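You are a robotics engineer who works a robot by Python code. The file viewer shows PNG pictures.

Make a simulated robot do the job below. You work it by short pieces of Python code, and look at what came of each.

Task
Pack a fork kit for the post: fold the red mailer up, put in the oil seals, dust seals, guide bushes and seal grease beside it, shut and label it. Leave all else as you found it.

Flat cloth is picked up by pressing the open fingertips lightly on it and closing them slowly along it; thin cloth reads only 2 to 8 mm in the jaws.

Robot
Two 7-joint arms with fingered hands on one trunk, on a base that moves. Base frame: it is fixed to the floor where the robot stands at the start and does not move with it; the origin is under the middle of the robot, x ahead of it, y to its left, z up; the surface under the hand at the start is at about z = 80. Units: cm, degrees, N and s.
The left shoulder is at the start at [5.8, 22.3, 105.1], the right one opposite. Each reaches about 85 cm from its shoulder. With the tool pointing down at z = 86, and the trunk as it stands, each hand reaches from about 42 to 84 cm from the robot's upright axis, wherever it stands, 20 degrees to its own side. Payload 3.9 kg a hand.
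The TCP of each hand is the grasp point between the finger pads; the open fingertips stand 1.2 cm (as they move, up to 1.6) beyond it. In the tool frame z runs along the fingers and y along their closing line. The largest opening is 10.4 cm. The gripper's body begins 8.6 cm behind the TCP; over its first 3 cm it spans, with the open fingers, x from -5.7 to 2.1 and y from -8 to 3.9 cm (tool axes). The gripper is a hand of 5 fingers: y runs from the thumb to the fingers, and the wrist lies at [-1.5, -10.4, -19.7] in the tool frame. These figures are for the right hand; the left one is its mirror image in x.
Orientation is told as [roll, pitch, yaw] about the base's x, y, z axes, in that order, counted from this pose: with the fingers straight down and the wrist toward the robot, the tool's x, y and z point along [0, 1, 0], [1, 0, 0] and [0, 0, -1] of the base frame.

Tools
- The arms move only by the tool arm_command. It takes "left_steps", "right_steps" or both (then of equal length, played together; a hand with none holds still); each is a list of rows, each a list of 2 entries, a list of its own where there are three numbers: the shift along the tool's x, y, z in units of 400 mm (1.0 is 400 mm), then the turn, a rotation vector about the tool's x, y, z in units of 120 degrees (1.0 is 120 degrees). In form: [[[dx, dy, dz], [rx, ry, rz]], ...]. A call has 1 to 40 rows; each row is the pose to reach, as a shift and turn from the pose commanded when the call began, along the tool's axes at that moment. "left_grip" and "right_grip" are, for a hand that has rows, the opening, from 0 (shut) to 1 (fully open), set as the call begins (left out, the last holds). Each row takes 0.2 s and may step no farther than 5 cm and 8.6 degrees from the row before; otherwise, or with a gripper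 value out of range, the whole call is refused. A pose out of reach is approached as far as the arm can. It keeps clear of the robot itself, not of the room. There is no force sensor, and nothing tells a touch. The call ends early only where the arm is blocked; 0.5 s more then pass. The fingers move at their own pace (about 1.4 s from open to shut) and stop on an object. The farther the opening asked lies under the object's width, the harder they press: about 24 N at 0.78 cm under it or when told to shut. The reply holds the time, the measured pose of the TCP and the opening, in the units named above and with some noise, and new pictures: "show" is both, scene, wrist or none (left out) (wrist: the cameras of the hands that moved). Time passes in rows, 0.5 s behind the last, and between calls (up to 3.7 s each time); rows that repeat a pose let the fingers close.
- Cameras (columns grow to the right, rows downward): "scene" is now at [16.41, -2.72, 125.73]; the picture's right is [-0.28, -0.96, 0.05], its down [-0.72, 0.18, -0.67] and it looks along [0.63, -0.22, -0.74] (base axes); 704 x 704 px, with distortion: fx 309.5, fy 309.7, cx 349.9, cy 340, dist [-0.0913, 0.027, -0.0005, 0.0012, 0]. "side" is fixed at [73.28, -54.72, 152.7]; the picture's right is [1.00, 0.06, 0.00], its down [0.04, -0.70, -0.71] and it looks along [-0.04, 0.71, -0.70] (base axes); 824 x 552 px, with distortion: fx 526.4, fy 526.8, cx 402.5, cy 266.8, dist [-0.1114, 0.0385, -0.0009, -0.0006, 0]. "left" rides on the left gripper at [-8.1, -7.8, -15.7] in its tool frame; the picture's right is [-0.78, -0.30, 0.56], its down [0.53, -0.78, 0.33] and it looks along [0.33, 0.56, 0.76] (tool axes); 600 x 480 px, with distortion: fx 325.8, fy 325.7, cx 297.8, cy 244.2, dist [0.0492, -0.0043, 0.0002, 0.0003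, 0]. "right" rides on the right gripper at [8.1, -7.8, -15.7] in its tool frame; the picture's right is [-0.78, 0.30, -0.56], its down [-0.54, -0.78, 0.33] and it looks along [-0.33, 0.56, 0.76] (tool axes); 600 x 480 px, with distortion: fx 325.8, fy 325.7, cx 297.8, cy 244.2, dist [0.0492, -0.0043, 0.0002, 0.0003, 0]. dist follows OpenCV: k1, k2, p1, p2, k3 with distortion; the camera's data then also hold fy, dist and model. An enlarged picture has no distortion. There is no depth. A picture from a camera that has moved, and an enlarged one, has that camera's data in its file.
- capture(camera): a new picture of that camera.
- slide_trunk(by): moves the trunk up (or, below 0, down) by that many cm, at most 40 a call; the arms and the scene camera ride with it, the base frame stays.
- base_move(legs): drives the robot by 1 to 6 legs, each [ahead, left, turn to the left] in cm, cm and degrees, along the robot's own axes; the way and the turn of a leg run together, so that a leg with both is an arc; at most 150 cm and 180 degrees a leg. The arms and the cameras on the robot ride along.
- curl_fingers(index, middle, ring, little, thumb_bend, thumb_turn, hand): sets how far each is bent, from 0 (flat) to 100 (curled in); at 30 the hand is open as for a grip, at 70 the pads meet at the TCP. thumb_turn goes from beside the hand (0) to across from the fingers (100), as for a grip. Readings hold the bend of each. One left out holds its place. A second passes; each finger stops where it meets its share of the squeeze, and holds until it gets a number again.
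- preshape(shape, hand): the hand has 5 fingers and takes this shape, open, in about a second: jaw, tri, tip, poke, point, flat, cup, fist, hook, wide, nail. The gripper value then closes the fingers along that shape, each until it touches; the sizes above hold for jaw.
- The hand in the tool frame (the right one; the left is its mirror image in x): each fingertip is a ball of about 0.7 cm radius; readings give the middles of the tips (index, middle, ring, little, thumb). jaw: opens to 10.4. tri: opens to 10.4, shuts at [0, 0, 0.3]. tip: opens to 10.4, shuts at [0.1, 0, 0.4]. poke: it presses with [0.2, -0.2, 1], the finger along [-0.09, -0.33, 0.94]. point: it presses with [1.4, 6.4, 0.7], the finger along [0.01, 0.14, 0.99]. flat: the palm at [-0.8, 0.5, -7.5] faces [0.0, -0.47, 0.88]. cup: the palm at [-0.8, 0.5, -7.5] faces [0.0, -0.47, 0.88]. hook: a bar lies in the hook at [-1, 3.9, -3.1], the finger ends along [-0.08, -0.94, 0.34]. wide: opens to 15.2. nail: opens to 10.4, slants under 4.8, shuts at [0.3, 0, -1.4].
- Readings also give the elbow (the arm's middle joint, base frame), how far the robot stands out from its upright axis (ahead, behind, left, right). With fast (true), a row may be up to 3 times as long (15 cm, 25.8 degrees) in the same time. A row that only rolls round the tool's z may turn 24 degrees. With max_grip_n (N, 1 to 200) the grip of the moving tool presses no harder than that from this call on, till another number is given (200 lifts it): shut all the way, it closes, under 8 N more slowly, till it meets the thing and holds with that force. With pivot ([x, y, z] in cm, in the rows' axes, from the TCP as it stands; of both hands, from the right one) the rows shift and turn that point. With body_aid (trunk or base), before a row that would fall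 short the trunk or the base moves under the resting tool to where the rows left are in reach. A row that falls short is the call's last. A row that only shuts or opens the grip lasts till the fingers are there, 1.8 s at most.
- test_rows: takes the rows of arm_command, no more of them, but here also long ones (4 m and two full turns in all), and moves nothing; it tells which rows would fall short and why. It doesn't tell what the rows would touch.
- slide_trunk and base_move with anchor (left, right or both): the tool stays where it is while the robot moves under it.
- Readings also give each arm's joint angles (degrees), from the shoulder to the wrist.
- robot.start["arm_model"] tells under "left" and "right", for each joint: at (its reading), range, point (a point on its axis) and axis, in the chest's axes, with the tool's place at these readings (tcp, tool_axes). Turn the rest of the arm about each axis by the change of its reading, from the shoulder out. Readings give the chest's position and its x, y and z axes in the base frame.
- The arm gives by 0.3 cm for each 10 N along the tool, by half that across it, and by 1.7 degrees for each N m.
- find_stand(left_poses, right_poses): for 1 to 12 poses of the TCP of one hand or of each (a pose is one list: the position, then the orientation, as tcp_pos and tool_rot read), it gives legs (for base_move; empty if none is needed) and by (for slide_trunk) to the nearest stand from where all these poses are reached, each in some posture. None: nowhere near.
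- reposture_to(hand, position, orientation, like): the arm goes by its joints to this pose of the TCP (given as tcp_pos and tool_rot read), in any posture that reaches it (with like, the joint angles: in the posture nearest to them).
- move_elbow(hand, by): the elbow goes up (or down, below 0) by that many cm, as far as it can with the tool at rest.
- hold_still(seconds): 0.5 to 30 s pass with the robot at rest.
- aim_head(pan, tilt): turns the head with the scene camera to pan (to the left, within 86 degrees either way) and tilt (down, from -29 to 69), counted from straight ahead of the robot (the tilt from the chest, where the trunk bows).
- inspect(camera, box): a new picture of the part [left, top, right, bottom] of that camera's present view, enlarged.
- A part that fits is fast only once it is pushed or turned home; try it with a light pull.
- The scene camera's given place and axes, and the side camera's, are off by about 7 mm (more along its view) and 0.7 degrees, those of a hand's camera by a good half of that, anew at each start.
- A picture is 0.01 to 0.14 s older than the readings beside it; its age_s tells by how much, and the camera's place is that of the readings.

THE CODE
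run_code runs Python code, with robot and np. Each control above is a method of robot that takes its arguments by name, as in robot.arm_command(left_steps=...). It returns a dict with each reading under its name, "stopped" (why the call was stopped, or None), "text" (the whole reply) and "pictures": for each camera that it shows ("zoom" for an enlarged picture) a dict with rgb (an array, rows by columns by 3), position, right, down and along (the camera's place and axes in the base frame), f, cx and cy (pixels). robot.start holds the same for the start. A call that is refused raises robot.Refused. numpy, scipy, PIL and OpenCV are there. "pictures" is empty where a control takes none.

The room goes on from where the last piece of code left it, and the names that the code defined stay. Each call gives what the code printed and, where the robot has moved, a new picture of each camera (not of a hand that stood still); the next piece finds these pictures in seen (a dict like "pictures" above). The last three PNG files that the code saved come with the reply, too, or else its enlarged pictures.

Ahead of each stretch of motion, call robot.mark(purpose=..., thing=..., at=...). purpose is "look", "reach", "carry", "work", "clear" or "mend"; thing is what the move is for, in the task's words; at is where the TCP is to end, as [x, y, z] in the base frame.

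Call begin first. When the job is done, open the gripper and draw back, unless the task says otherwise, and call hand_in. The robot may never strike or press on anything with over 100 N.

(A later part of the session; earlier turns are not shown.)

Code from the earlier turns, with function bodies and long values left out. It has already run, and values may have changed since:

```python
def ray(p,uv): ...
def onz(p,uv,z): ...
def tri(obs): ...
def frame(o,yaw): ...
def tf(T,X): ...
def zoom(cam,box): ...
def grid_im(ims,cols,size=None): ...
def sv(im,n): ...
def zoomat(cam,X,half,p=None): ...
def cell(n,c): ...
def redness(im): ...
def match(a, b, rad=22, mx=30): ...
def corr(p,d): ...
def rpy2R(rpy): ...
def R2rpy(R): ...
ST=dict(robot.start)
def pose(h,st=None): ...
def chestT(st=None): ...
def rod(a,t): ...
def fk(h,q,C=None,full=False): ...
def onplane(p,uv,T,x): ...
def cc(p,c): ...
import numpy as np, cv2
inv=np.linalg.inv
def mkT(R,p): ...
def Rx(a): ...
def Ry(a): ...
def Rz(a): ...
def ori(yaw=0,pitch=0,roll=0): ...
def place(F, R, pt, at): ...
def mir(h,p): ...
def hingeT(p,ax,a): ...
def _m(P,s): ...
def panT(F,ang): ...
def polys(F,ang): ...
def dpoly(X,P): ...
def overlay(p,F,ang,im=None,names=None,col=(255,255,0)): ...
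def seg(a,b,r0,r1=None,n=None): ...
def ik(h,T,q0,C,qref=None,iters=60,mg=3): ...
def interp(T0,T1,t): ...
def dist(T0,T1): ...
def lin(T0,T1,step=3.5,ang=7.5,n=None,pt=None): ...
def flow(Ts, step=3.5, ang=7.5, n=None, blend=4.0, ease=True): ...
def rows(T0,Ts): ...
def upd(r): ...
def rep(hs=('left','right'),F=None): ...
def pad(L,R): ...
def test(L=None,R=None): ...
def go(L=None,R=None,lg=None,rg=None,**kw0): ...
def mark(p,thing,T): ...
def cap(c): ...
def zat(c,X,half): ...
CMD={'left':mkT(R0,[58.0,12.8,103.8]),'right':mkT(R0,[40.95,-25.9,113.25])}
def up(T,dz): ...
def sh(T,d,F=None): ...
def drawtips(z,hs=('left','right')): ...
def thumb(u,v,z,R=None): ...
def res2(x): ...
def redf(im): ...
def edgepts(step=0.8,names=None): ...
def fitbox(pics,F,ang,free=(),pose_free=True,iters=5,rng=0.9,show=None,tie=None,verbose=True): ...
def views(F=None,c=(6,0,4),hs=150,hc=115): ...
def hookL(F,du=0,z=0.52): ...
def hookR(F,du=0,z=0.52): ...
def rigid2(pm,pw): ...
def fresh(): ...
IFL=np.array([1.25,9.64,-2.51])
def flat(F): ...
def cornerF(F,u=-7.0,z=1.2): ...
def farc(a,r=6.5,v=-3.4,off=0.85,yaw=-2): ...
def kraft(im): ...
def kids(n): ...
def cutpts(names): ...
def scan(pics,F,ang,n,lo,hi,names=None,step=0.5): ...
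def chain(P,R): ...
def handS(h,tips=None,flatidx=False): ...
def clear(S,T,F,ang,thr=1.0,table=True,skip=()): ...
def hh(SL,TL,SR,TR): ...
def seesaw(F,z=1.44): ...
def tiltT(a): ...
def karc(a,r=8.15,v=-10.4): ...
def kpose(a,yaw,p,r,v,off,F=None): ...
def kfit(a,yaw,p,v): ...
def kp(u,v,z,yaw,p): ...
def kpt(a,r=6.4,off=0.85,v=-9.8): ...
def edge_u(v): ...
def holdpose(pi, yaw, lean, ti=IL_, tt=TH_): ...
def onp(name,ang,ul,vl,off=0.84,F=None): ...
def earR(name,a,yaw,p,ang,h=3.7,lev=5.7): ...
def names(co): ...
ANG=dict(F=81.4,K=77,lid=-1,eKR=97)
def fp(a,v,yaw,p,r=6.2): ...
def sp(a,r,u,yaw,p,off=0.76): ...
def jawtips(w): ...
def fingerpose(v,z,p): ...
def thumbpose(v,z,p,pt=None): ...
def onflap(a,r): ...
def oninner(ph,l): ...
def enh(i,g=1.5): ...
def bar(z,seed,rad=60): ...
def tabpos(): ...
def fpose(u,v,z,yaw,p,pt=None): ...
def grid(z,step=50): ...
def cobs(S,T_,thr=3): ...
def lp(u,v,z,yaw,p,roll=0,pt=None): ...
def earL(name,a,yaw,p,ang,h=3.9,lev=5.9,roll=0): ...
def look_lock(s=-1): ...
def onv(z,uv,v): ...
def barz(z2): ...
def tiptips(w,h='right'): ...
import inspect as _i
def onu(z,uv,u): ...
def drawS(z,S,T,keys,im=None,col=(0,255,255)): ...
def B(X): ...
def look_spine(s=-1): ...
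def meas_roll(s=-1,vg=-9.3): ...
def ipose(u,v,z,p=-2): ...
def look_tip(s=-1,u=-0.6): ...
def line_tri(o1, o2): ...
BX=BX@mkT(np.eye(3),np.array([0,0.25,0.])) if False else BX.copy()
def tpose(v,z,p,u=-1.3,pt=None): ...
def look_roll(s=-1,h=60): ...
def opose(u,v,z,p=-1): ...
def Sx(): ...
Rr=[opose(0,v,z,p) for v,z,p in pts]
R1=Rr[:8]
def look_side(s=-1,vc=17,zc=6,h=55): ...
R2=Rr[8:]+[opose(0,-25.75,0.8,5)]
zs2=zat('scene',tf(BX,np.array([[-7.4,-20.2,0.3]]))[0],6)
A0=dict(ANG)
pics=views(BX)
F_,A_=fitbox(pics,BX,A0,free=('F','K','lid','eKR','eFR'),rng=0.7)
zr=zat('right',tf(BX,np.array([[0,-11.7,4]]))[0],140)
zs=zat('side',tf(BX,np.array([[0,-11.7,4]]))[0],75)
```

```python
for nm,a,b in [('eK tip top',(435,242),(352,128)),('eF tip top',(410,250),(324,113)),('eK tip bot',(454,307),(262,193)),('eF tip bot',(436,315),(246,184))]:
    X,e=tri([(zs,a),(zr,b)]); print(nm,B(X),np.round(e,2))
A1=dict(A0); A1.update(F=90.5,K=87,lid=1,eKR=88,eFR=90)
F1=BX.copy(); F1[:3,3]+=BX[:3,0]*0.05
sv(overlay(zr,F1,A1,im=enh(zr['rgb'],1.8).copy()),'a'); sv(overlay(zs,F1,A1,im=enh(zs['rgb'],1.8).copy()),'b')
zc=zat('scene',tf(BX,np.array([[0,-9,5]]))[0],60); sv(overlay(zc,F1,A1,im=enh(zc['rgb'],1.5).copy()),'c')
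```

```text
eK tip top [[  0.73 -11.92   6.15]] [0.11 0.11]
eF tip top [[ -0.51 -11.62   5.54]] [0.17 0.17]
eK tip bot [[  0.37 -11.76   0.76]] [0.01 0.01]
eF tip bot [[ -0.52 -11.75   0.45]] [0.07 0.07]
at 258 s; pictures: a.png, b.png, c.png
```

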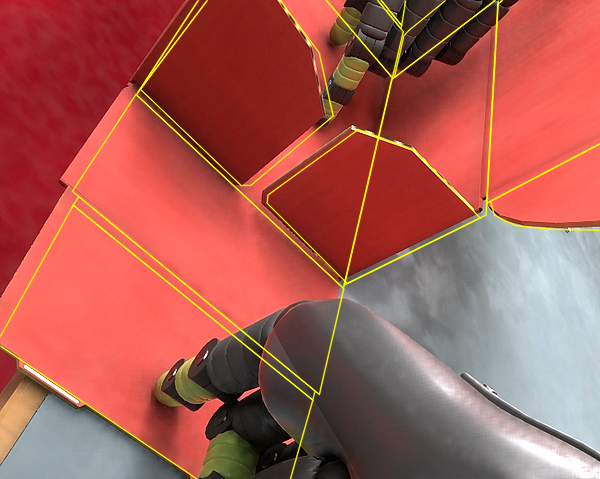

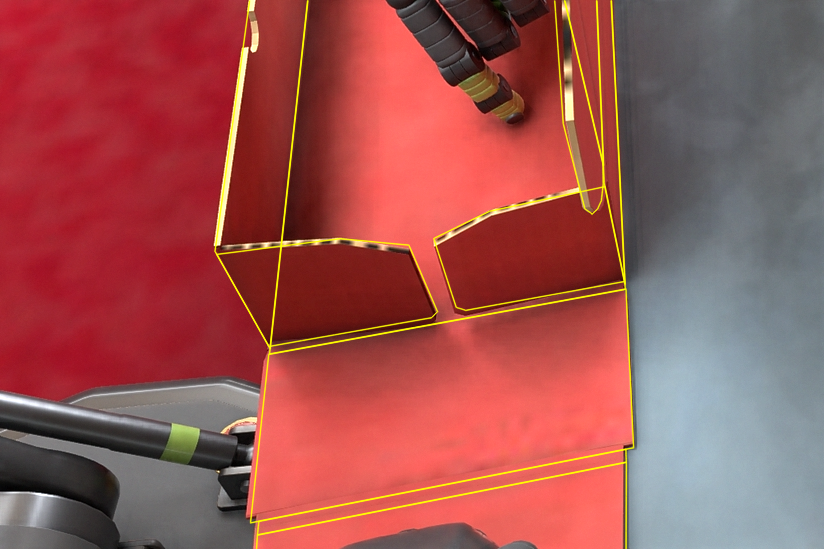

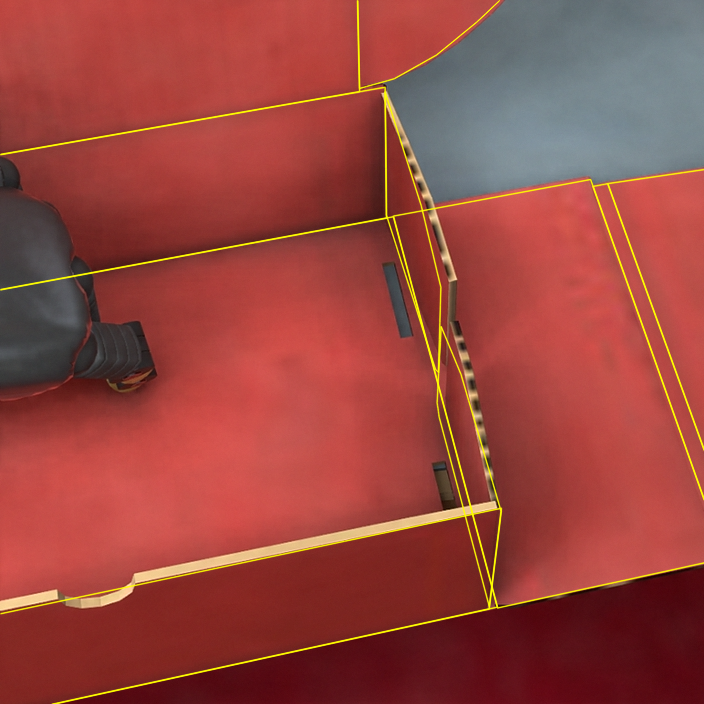

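```python
BX=F1; ANG.update(F=91,K=87,lid=1,eKR=87,eFR=88)
Rr=[opose(-0.1,-25.9,2.0,4.5),opose(-0.3,-26.3,3.4,3.5),opose(-0.6,-27.3,4.2,2),opose(-0.9,-28.3,3.6,0)]
mark('clear','right inner flap of the mailer',Rr[-1])
go([CMD['left']]*len(Rr),Rr)
r=robot.preshape(shape='flat',hand='right'); upd(r); rep(); print(ST['right_bend'],ST['right_fingertips'])
zs=look_side(vc=20,zc=5)
zd=zat('side',tf(BX,np.array([[0,-21,5]]))[0],110); sv(grid(dict(rgb=enh(zd['rgb'],1.6))),'b')
```

```text
left tcp [40.81  2.17 81.36] box [2.21 3.06 1.33] rpy [ 13.6   -0.1  -84.46] dev [ 0.04 -0.02  0.96] 0.7 deg open 7.56 tip
   q [48.0, 47.6, -70.0, 117.4, 55.2, -51.1, -17.0] tips(box) [[2.74, -1.44, 0.96], [1.95, 3.49, 6.12], [3.28, 3.9, 7.23], [4.14, 4.02, 8.16], [1.95, 7.62, 0.97]]
right tcp [ 48.35 -34.43  83.95] box [ -0.93 -34.17   3.92] rpy [-0.1   0.2  90.24] dev [-0.08  0.03  0.07] 0.3 deg open 0.01 flat
   q [95.1, 62.5, -119.6, 93.7, -48.2, 54.1, 91.6] tips(box) [[-2.08, -25.1, 5.72], [0.08, -23.86, 5.49], [2.22, -24.79, 5.88], [4.57, -27.34, 6.84], [-5.75, -28.77, 8.52]]
[4.0, 2.0, 4.0, 13.0, 32.0, 9.0] [[1.11, 9.07, -1.83], [-1.05, 10.3, -1.6], [-3.19, 9.36, -1.99], [-5.53, 6.8, -2.93], [4.79, 5.41, -4.63]]
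at 260 s; pictures: scene, right, side, a.png, b.png
```

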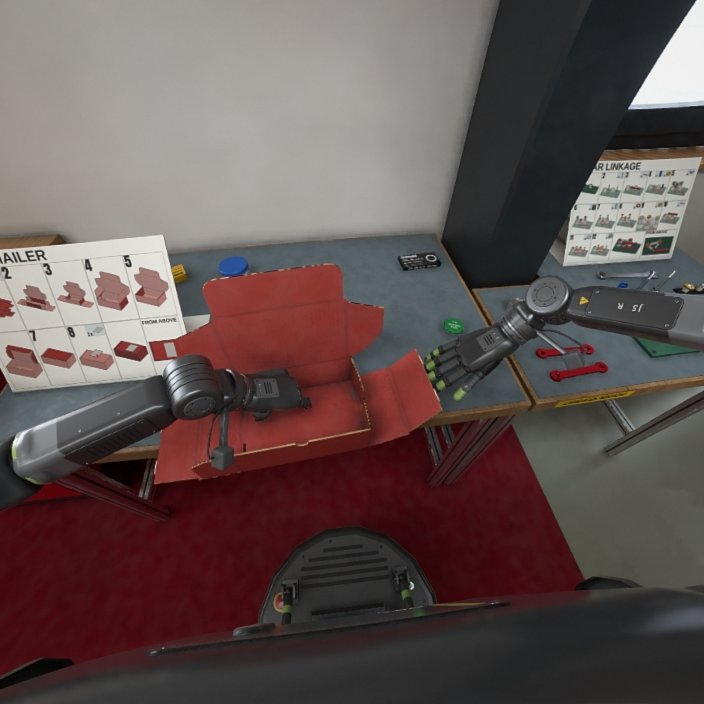

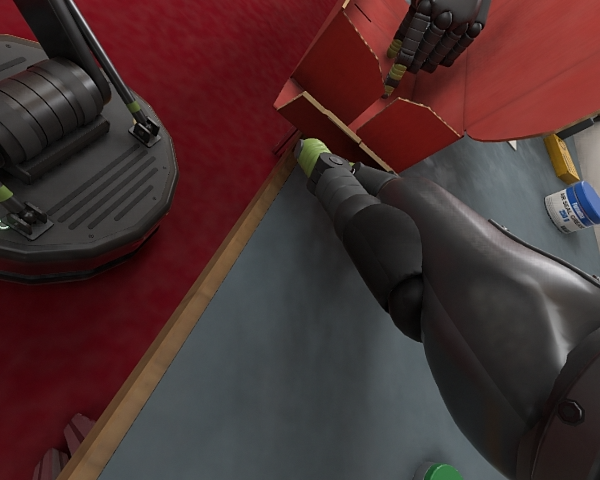

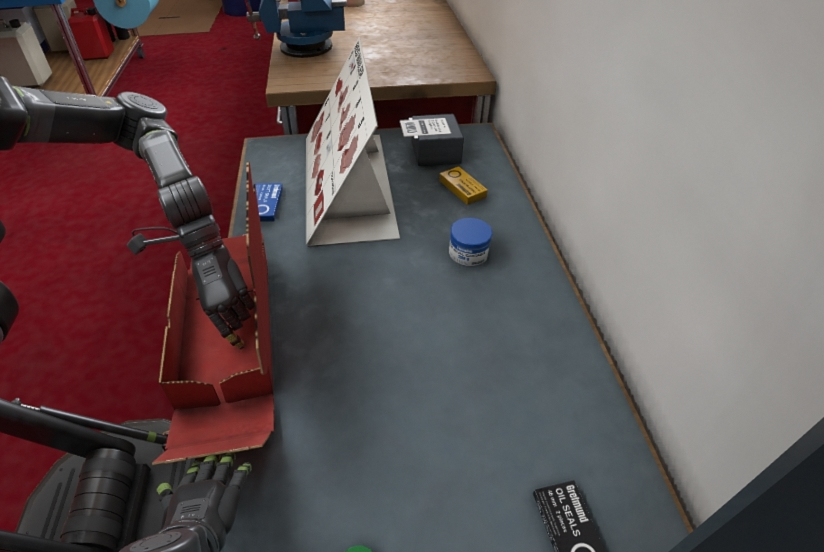

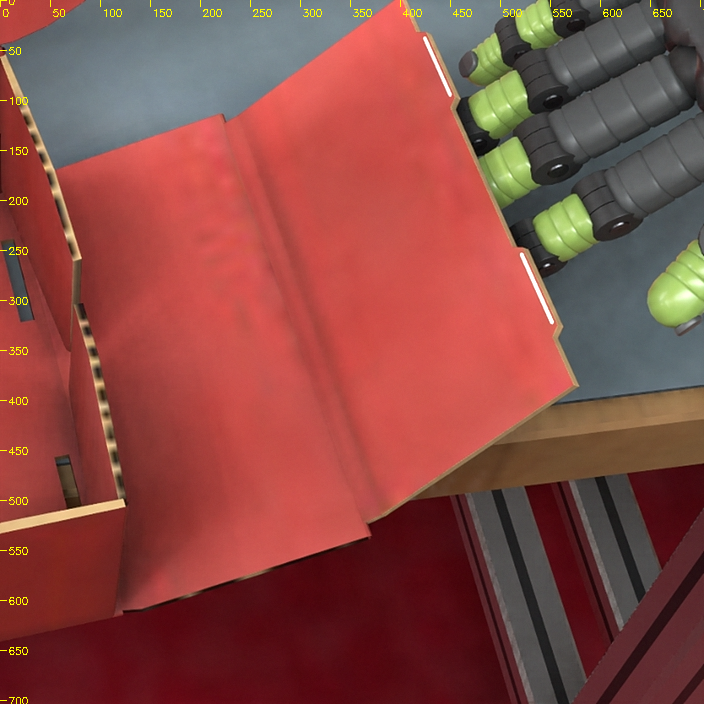

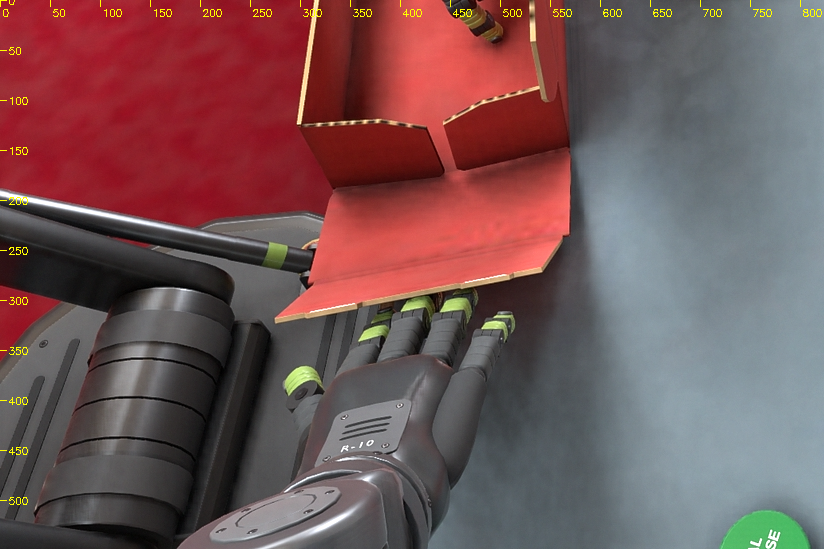

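```python
for nm,a,b in [('wall corner F',(370,537),(311,281)),('wall corner K',(223,115),(570,234)),('tip F',(577,385),(276,321)),('mark',(552,322),(314,314))]:
    X,e=tri([(zs,a),(zd,b)]); print(nm,B(X),np.round(e,2))
print(onu(zs,(370,537),-7.72).round(2),onu(zs,(577,385),-7.05).round(2))
zs2=zat('scene',tf(BX,np.array([[-7.4,-20.0,1.6]]))[0],6); sv(grid(dict(rgb=enh(zs2['rgb'],1.6))),'a')
for nm,a,b in [('mid PIP',(558,166),None)]: pass
FT=np.array(ST['right_fingertips'])
print(FT)
```

```text
wall corner F [[ -7.76 -19.3    2.42]] [0.12 0.12]
wall corner K [[  7.75 -19.47   2.42]] [0.06 0.06]
tip F [[ -7.11 -24.73   8.46]] [0.04 0.04]
mark [[ -5.14 -24.8    8.52]] [0.05 0.05]
[ -7.72 -19.48   2.06] [ -7.05 -24.85   8.25]
[[ 1.11  9.07 -1.83]
 [-1.05 10.3  -1.6 ]
 [-3.19  9.36 -1.99]
 [-5.53  6.8  -2.93]
 [ 4.79  5.41 -4.63]]
at 260 s; pictures: a.png
```

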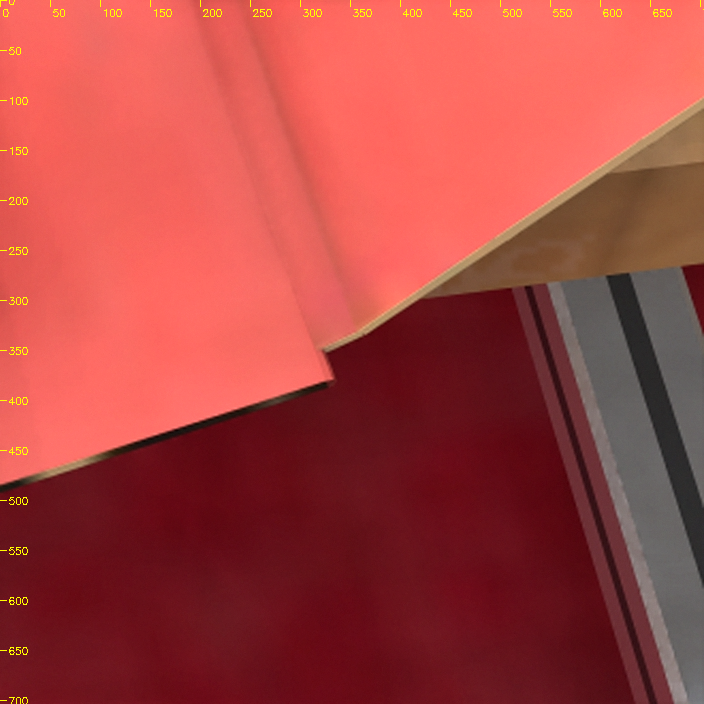

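```python
Tr=pose('right')
def intool(z,uv,x):
    d=Tr[:3,:3].T@ray(z,uv)[0]; o=tf(inv(Tr),z['position'][None])[0]; return (o+d*(x-o[0])/d[0]).round(2)
zh=zat('scene',tf(BX,np.array([[-1,-28,8.5]]))[0],35); sv(grid(dict(rgb=enh(zh['rgb'],1.8))),'a')
print('idx PIP',intool(zs,(618,223),2.1),'DIP',intool(zs,(547,265),1.9))
print('mid PIP',intool(zs,(558,166),-0.1),'ring PIP',intool(zs,(551,101),-2.2),'ring DIP',intool(zs,(480,141),-2.35))
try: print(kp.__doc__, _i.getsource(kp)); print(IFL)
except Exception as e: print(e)
```

```text
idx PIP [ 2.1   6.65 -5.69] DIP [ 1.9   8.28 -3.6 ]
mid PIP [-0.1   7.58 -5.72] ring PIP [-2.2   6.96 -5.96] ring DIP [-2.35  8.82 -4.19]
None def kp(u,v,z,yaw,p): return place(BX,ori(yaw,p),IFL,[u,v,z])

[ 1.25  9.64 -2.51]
at 260 s; pictures: a.png
```

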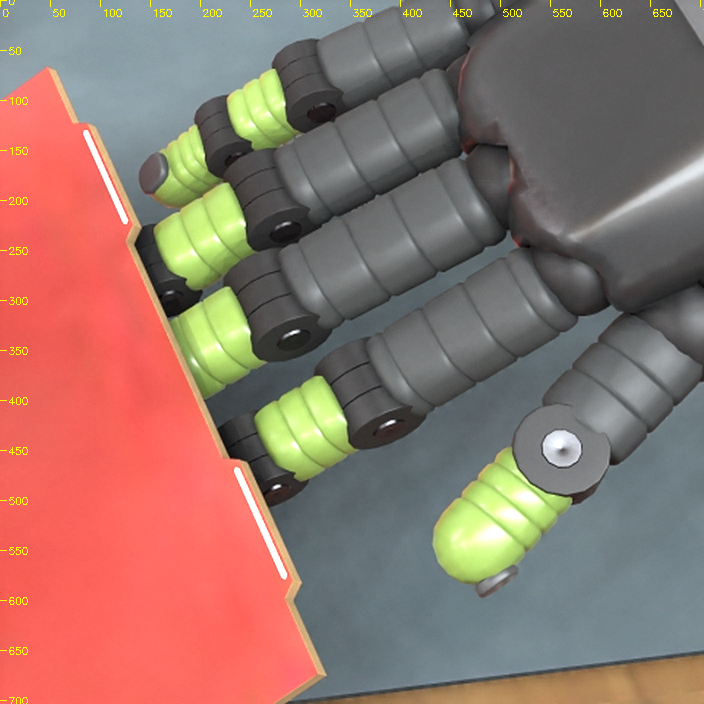

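```python
FM=np.array([-1.05,10.3,-1.6]); FI=np.array([1.11,9.07,-1.83])
def flatS(h='right'):
    J={'f0':[(1.3,3.0,-7.9),(1.25,6.65,-5.69),(1.18,8.28,-3.6),(1.11,9.07,-1.83)],'f1':[(-1,3.4,-7.9),(-1,7.6,-5.7),(-1.03,9.45,-3.4),(-1.05,10.3,-1.6)],
       'f2':[(-3,2.8,-7.8),(-3.1,6.96,-5.96),(-3.15,8.7,-4.0),(-3.19,9.36,-1.99)],'f3':[(-4.8,1.9,-7.9),(-5.2,5.1,-6.2),(-5.4,6.3,-4.5),(-5.53,6.8,-2.93)]}
    S={k:chain([np.array(p,float) for p in v],[1.1,0.98,0.88,0.72]) for k,v in J.items()}
    S['thumb']=chain([np.array([1.5,-3,-10.5]),np.array([3.8,1.5,-7.0]),np.array([4.79,5.41,-4.63])],[1.6,1.2,0.87])
    S0=handS('right',tips=tiptips(10.4))
    for k in ('palm','wrist','cam'): S[k]=S0[k].copy()
    if h=='left':
        for k in S: S[k]=S[k].copy(); S[k][:,0]*=-1
    return S
SF=flatS()
def mp(v,z,p,u=0.1): return place(BX,ori(90,p),FM,[u,v,z])
def ip(v,z,p,u=-2.06): return place(BX,ori(90,p),FI,[u,v,z])
keys=[CMD['right'],mp(-20.9,7.3,-6),mp(-17.6,9.6,-14),mp(-13.9,10.8,-22),mp(-10.1,10.75,-29),ip(-10.55,9.4,-33),ip(-10.2,8.75,-35)]
Rr=flow(keys[:5],n=8,blend=2.0,ease=False)+[interp(keys[4],keys[5],0.5),keys[5],interp(keys[5],keys[6],0.5),keys[6]]
fin=[ip(-10.0,7.8,-35),ip(-9.8,6.5,-35)]
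for T_ in Rr+fin:
    print(B(tf(T_,np.array([FM,FI]))).tolist(),hh(handS('left'),pose('left'),SF,T_),clear(SF,T_,BX,ANG,1.5,skip=('SR','PR','IR')))
t=test([CMD['left']]*(len(Rr)+2),Rr+fin)
q,e=ik('right',fin[-1],np.array(ST['right_joint angles']),chestT()); print(q,e,ST['right_elbow'],B(tf(fin[-1],np.array([[-1.5,-10.4,-19.7]]))))
```

```text
[[0.14, -22.06, 6.58], [-2.02, -23.3, 6.73]] 19.2 {}
[[0.1, -20.27, 7.74], [-2.06, -21.52, 7.81]] 17.5 {}
[[0.1, -18.54, 8.92], [-2.06, -19.79, 8.89]] 16.0 {}
[[0.1, -16.81, 9.82], [-2.06, -18.06, 9.71]] 14.4 {}
[[0.1, -15.09, 10.41], [-2.06, -16.33, 10.22]] 12.8 {}
[[0.1, -13.4, 10.73], [-2.06, -14.62, 10.47]] 11.2 {}
[[0.1, -11.74, 10.78], [-2.06, -12.94, 10.45]] 9.6 {}
[[0.1, -10.1, 10.75], [-2.06, -11.29, 10.35]] 8.0 {}
[[0.1, -9.74, 10.32], [-2.06, -10.91, 9.88]] 7.6 {}
[[0.1, -9.39, 9.88], [-2.06, -10.55, 9.4]] 7.1 {'f3:eKR': 1.1}
[[0.1, -9.23, 9.57], [-2.06, -10.37, 9.08]] 6.9 {'f3:eKR': 0.7}
[[0.1, -9.06, 9.27], [-2.06, -10.2, 8.75]] 6.7 {'f0:eFR': 1.5, 'f3:eKR': 0.3}
[[0.1, -8.86, 8.32], [-2.06, -10.0, 7.8]] 6.3 {'f0:eFR': 0.7, 'f2:eKR': 1.1, 'f3:eKR': -0.3}
[[0.1, -8.66, 7.02], [-2.06, -9.8, 6.5]] 6.0 {'f0:eFR': -0.3, 'f1:eFR': 1.4, 'f1:eKR': 1.1, 'f2:eKR': 0.1, 'f3:eKR': -0.5}
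every row is in reach
left fingertips at the last pose, as now bent (base frame): [[42.5, -1.9, 80.1], [40.4, 2.6, 85.2], [41.5, 3.4, 86.4], [42.4, 3.8, 87.3], [39.2, 6.5, 80.2]]
right fingertips at the last pose, as now bent (base frame): [[40.3, -11.2, 86.8], [42.1, -9.5, 87.2], [44.4, -9.9, 87.2], [47.4, -11.6, 86.6], [38.6, -16.5, 86.7]]
[ 61.95  49.65 -96.16  85.34 -18.66  50.68  65.73] 0.0011616805944498895 [31.22, -59.91, 117.2] [[  0.55 -36.     9.97]]
at 260 s; pictures: scene, side
```

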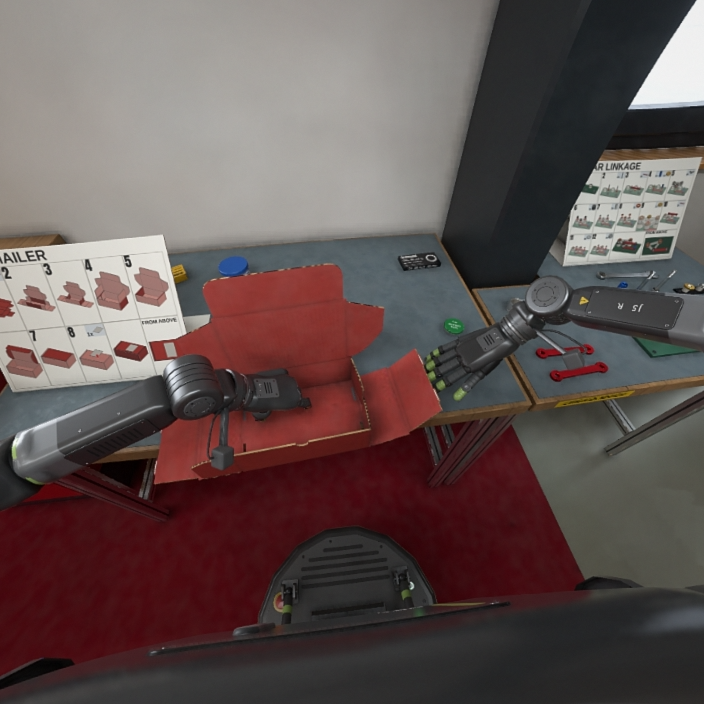

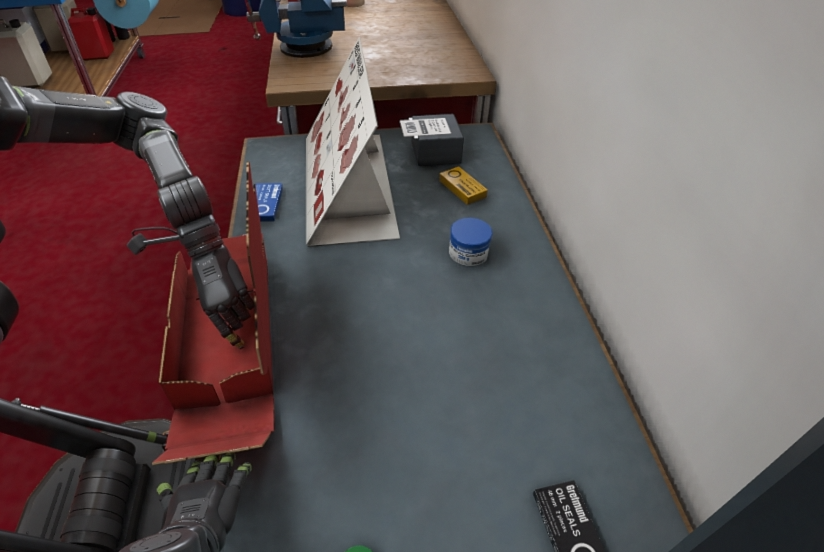

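```python
mark('work','right side wall of the mailer',Rr[-1])
go([CMD['left']]*len(Rr),Rr); rep(); print(ST['right_bend'],ST['right_fingertips'])
def look_end(s=-1):
    zs=zat('scene',tf(BX,np.array([[-4.5,s*9.0,7.5]]))[0],30); sv(grid(dict(rgb=enh(zs['rgb'],1.6))),'a')
    zl=zat('left' if s<0 else 'right',tf(BX,np.array([[-1,s*8.5,6.5]]))[0],130)
    zr=zat('right' if s<0 else 'left',tf(BX,np.array([[-7.4,s*11.6,7.9]]))[0],25)
    sv(grid(dict(rgb=np.concatenate([enh(zl['rgb'],1.7),enh(zr['rgb'],1.9)],1))),'b')
    z2=zat('scene',tf(BX,np.array([[-7.4,s*11.6,7.9]]))[0],6); im=enh(z2['rgb'],1.6)[232:472,232:472]; sv(cv2.resize(im,(720,720),interpolation=cv2.INTER_CUBIC),'c')
    return zs,zl,zr,z2
zs,zl,zr,z2=look_end()
```

```text
left tcp [40.72  2.09 81.43] box [2.1  3.01 1.4 ] rpy [ 13.6   -0.3  -84.36] dev [-0.07 -0.08  1.03] 0.7 deg open 7.51 tip
   q [47.9, 47.6, -70.0, 117.4, 55.3, -50.9, -17.1] tips(box) [[2.64, -1.49, 1.04], [1.84, 3.45, 6.19], [3.17, 3.87, 7.3], [4.03, 3.99, 8.23], [1.83, 7.57, 1.03]]
right tcp [ 43.33 -17.5   82.08] box [ -0.94 -16.51   2.05] rpy [ -0.1  -35.1   89.84] dev [0.01 0.07 0.  ] 0.3 deg open 9.58 flat
   q [67.6, 51.2, -101.7, 88.5, -14.5, 49.3, 64.6] tips(box) [[-2.13, -10.19, 10.06], [0.11, -8.98, 9.76], [2.26, -9.9, 9.74], [4.47, -12.41, 9.31], [-5.04, -14.44, 9.2]]
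[0.0, 0.0, 0.0, 0.0, 32.0, 0.0] [[1.2, 9.77, -2.92], [-1.04, 10.6, -1.97], [-3.19, 9.84, -2.48], [-5.41, 7.54, -3.56], [4.09, 5.8, -4.67]]
at 263 s; pictures: scene, right, side, a.png, b.png, c.png
```

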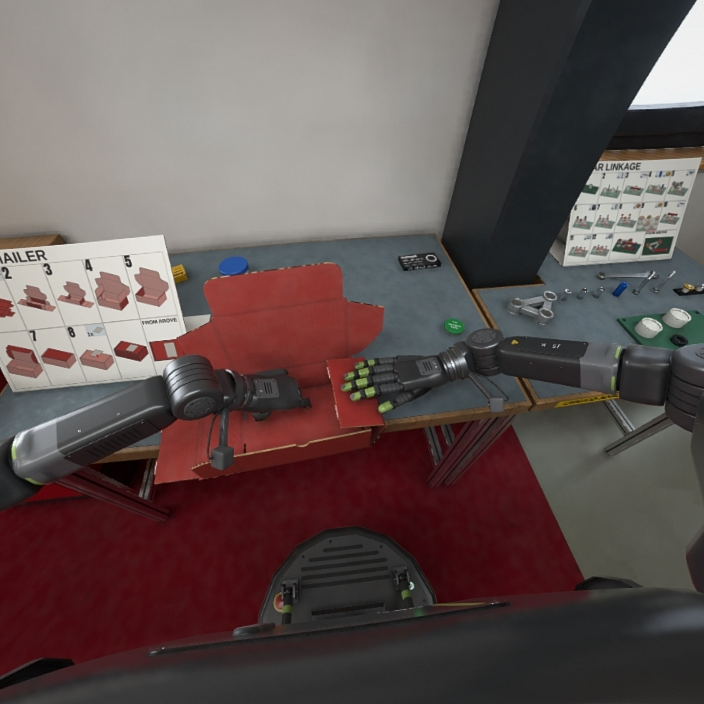

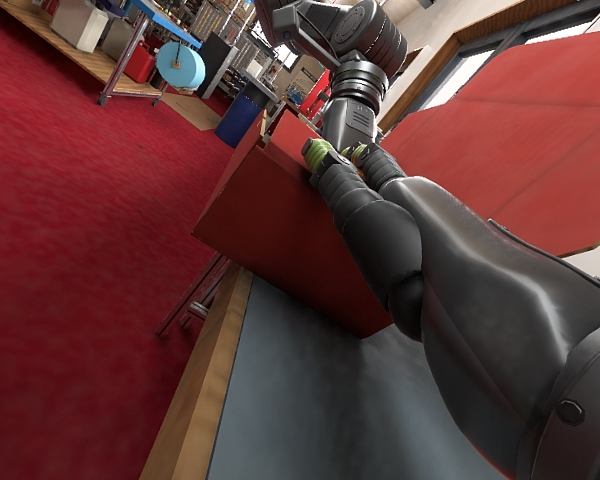

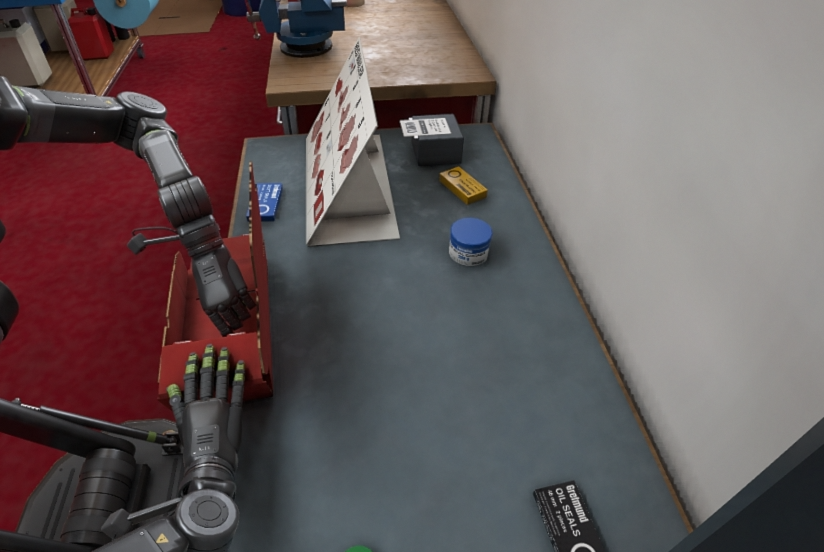

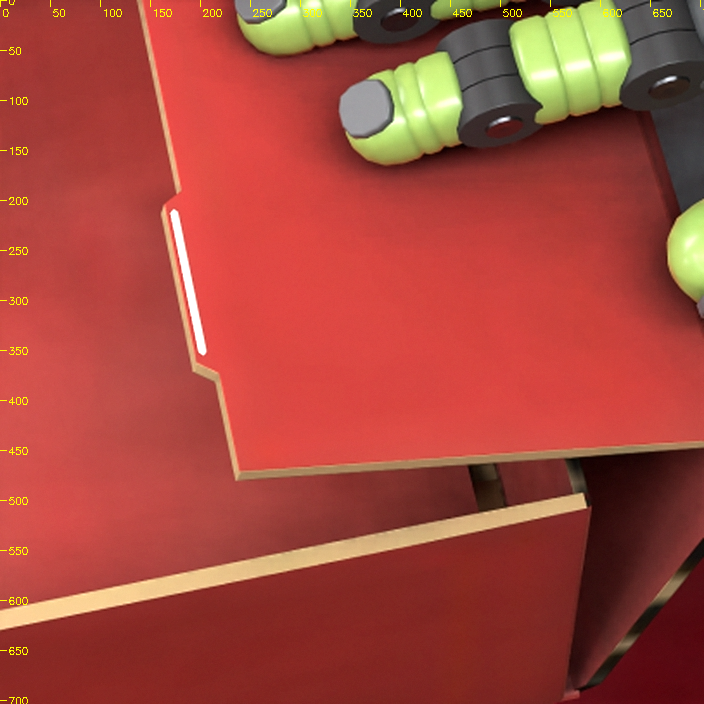

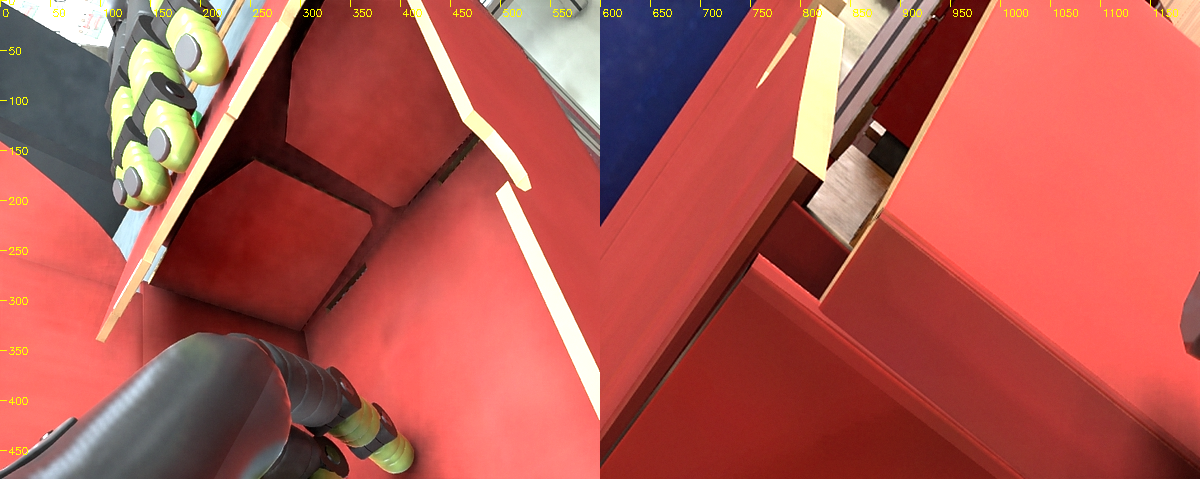

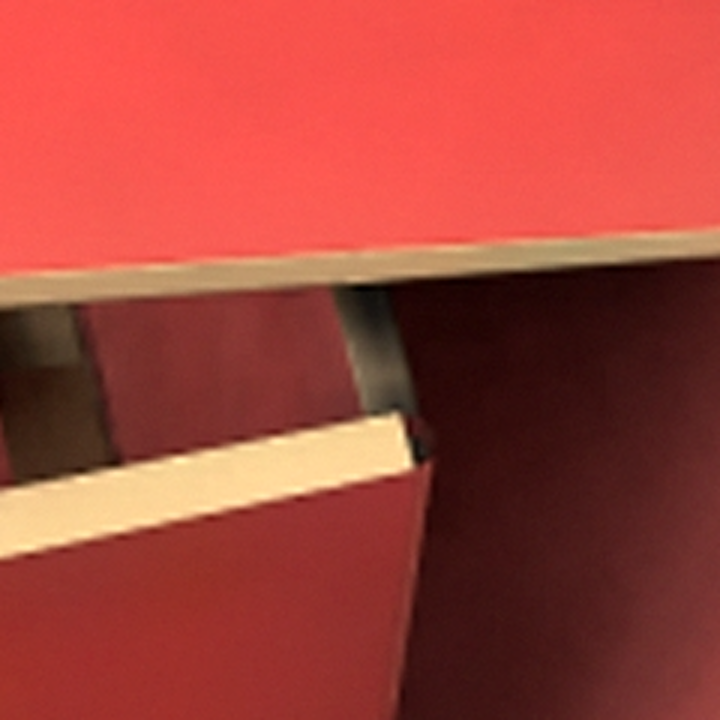

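```python
zs3=zat('scene',tf(BX,np.array([[-7.4,-14.3,7.5]]))[0],6); sv(grid(dict(rgb=enh(zs3['rgb'],1.6))),'a')
print('tip corner',onu(zs,(237,474),-7.05).round(2))
for nm,uv in [('wall top',(757-600,254)),('P',(818-600,301)),('I',(882-600,207)),('F top',(793-600,158))]: print(nm,onu(zr,uv,-7.72 if nm in('wall top','F top') else -7.39).round(2))
zd=zat('side',tf(BX,np.array([[0,-12,7]]))[0],90); sv(grid(dict(rgb=enh(zd['rgb'],1.8))),'b')
```

```text
tip corner [-7.05 -6.58  9.79]
wall top [-7.72 -6.34  6.47]
P [-7.39 -9.18  6.89]
I [-7.39 -8.9   7.66]
F top [-7.72 -3.06  6.84]
at 263 s; pictures: a.png, b.png
```

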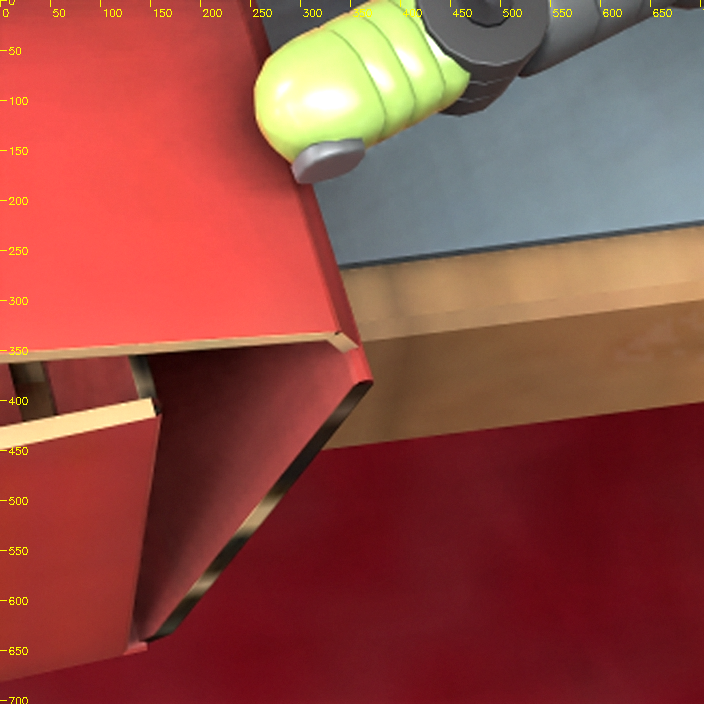

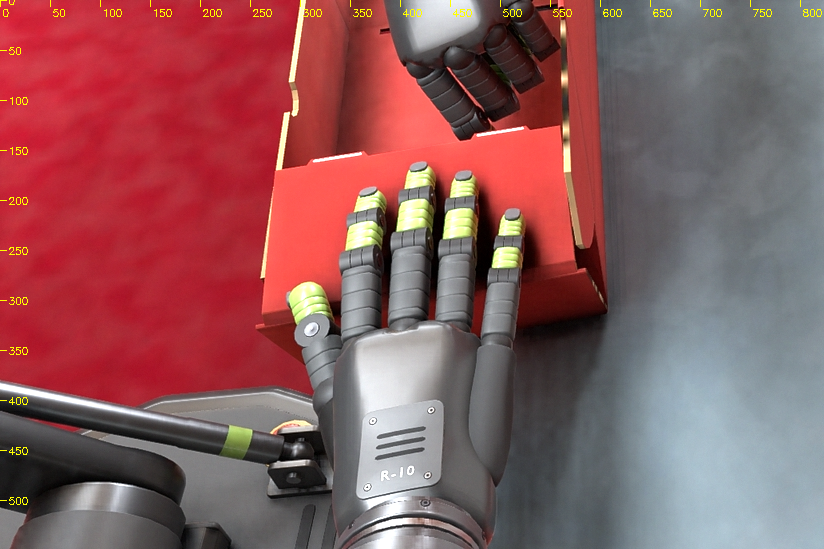

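```python
for nm,uv,u in [('wall top',(366,382),-7.72),('wall bot',(158,636),-7.72),('P',(353,348),-7.39),('I',(334,335),-7.39),('Fcorner',(154,408),-7.6)]: print(nm,onu(zs3,uv,u).round(2))
X,e=tri([(zs,(237,474)),(zd,(276,171))]); print('tip',B(X),e)
for nm,a in [('idx DIP',(505,126)),('idx PIP',(668,88))]:
    Tr=pose('right'); print(nm,intool(zs,a,2.0),onu(zs,a,-2.95).round(2))
```

```text
wall top [ -7.72 -14.29   7.35]
wall bot [ -7.72 -12.09   0.49]
P [ -7.39 -14.2    7.64]
I [ -7.39 -13.92   8.14]
Fcorner [ -7.6  -11.67   7.61]
tip [[-7.04 -6.56  9.81]] [0.022463788957032774, 0.022463788957035078]
idx DIP [ 2.    9.06 -4.17] [ -2.95 -11.48  10.7 ]
idx PIP [ 2.    7.14 -5.78] [ -2.95 -13.99  10.89]
at 263 s; pictures: none, as the robot has not moved
```

```python
FL=np.array([-5.41,7.54,-3.56])
def lpz(v,z,p=-35,u=4.46): return place(BX,ori(90,p),FL,[u,v,z])
print(B(tf(CMD['right'],FL[None])))
Rr=[lpz(v,z) for v,z in [(-11.7,9.35),(-10.9,9.3),(-10.2,9.15),(-9.9,8.85),(-9.85,8.45),(-9.85,8.05)]]
mark('work','right inner flap of the mailer',Rr[-1])
go([CMD['left']]*len(Rr),Rr); rep(); print(ST['right_bend'],ST['right_fingertips'])
zs,zl,zr,z2=look_end()
```

```text
[[  4.46 -12.45   9.29]]
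left tcp [40.72  2.05 81.45] box [2.09 2.98 1.42] rpy [ 13.7    0.   -84.26] dev [-0.08 -0.11  1.05] 0.7 deg open 7.9 tip
   q [48.1, 47.4, -70.0, 117.3, 54.9, -51.4, -16.7] tips(box) [[2.64, -1.52, 1.04], [1.82, 3.39, 6.21], [3.15, 3.81, 7.33], [4.0, 3.92, 8.26], [1.75, 7.44, 1.0]]
right tcp [ 42.61 -15.08  81.31] box [ -0.95 -13.99   1.28] rpy [  0.4  -35.7   89.84] dev [ 0.   -0.    0.47] 0.8 deg open 0.02 flat
   q [66.3, 48.1, -101.3, 88.2, -14.4, 46.7, 64.9] tips(box) [[-2.01, -7.61, 8.95], [0.16, -6.42, 8.96], [2.26, -7.45, 8.85], [4.6, -9.91, 8.72], [-5.05, -12.17, 8.86]]
[0.0, 0.0, 0.0, 0.0, 32.0, 0.0] [[1.1, 9.65, -2.5], [-1.08, 10.63, -1.83], [-3.17, 9.73, -2.35], [-5.51, 7.67, -3.69], [4.14, 5.89, -5.07]]
at 265 s; pictures: scene, right, left, side, a.png, b.png, c.png
```

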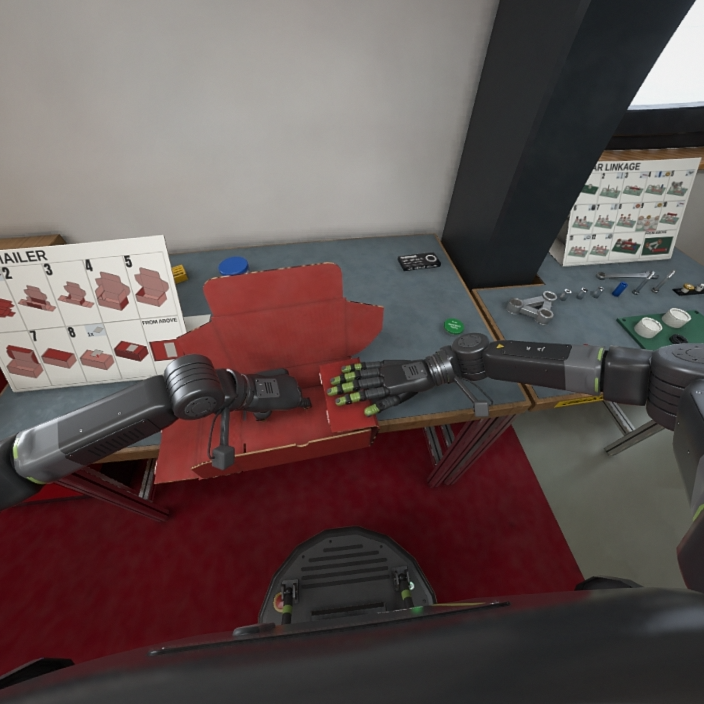

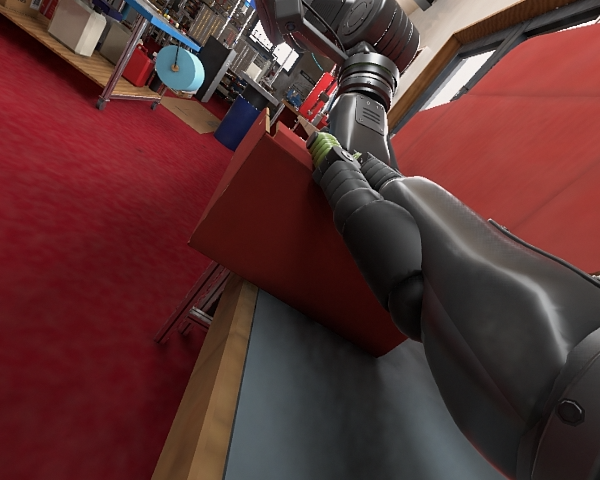

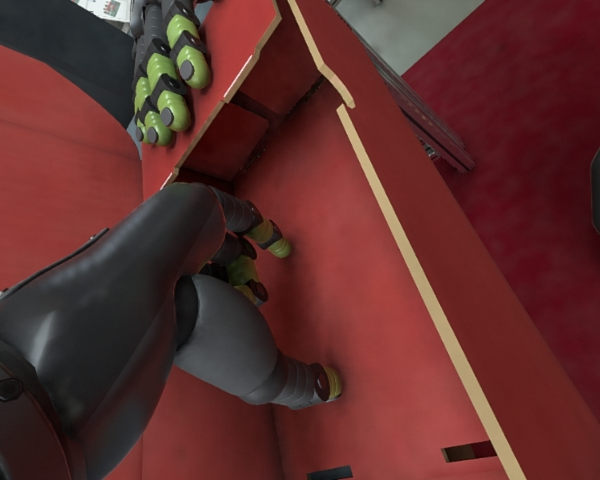

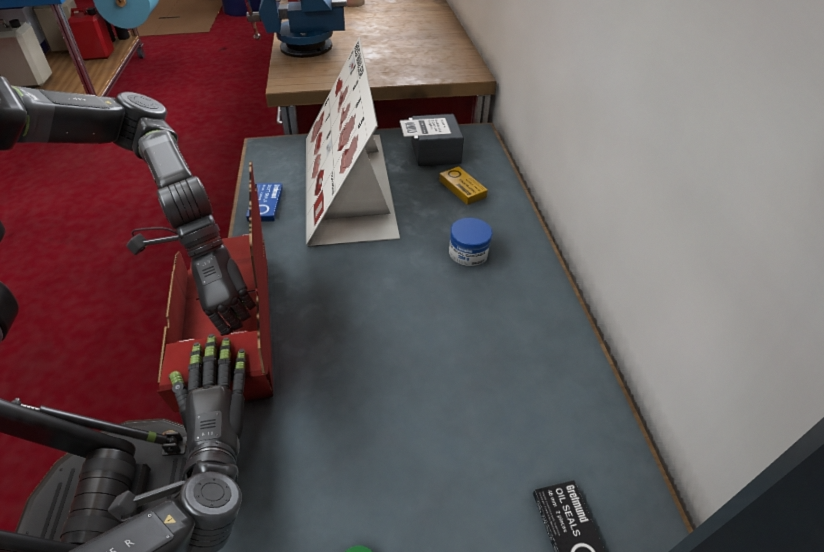

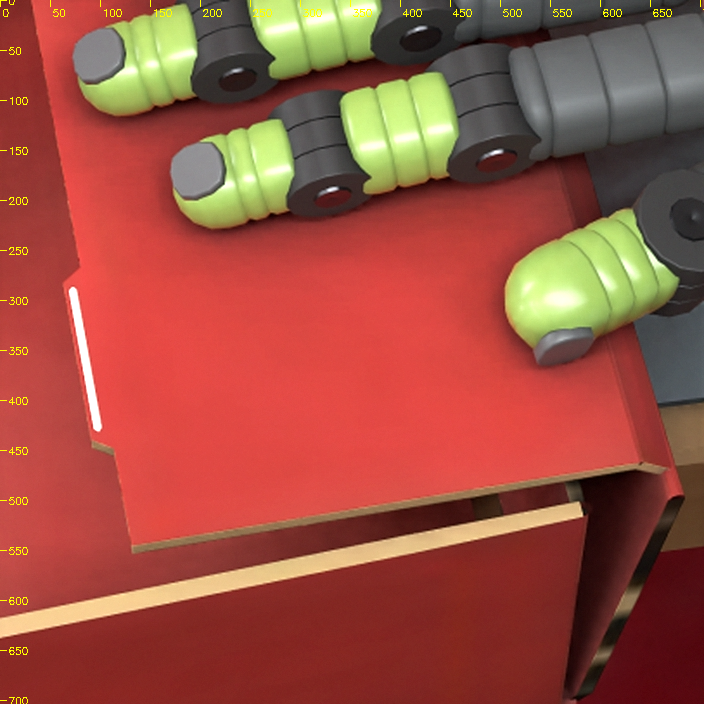

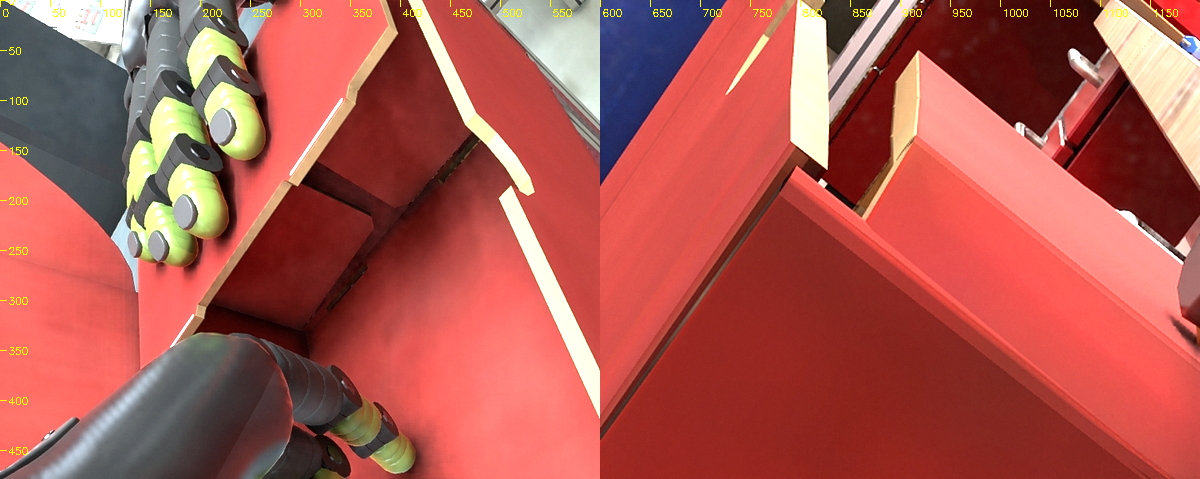

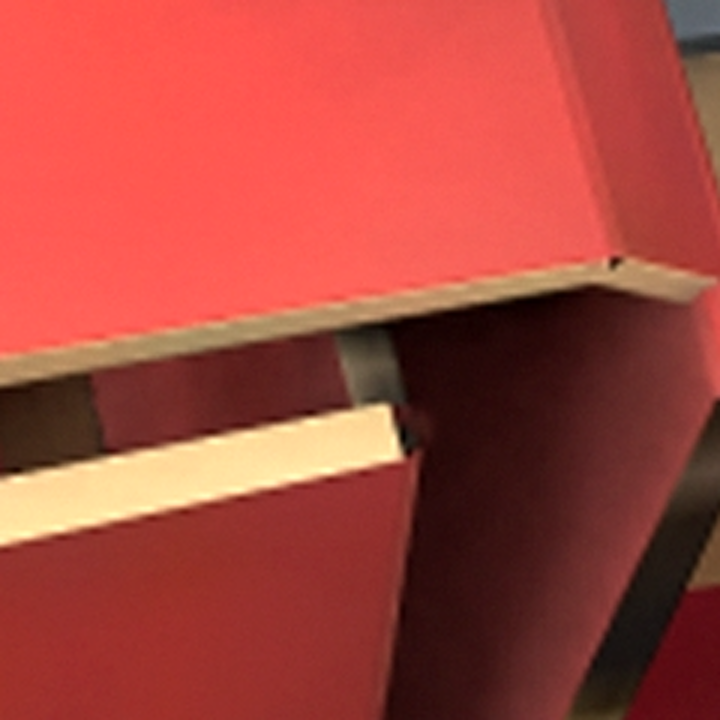

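```python
for nm,uv,u in [('wall top',(676,497),-7.72),('P',(663,470),-7.39),('I',(641,466),-7.39),('tip',(133,550),-7.05),('Fcorner',(583,510),-7.6)]: print(nm,onu(zs,uv,u).round(2))
X,e=tri([(zs,(97,428)),(zl,(343,100))]); print('mark',B(X),e)
X,e=tri([(zs,(133,548)),(zl,(392,32))]); print('tip',B(X),e)
zd=zat('side',tf(BX,np.array([[6.5,-10,8]]))[0],35); sv(grid(dict(rgb=enh(zd['rgb'],2.0))),'a')
zk=zat('scene',tf(BX,np.array([[7,-9,8]]))[0],25); sv(grid(dict(rgb=enh(zk['rgb'],1.8))),'b')
zk2=zat('right',tf(BX,np.array([[-2,-12,5]]))[0],130); sv(grid(dict(rgb=enh(zk2['rgb'],2.0))),'c')
```

```text
wall top [ -7.72 -13.07   7.65]
P [ -7.39 -12.94   7.93]
I [ -7.39 -12.58   8.24]
tip [-7.05 -5.06  8.22]
Fcorner [ -7.6  -11.68   7.6 ]
mark [[-5.2  -4.87  8.41]] [0.023616119049611244, 0.023616119049604957]
tip [[-7.02 -5.06  8.26]] [0.01785169790493041, 0.01785169790492767]
at 265 s; pictures: a.png, b.png, c.png
```

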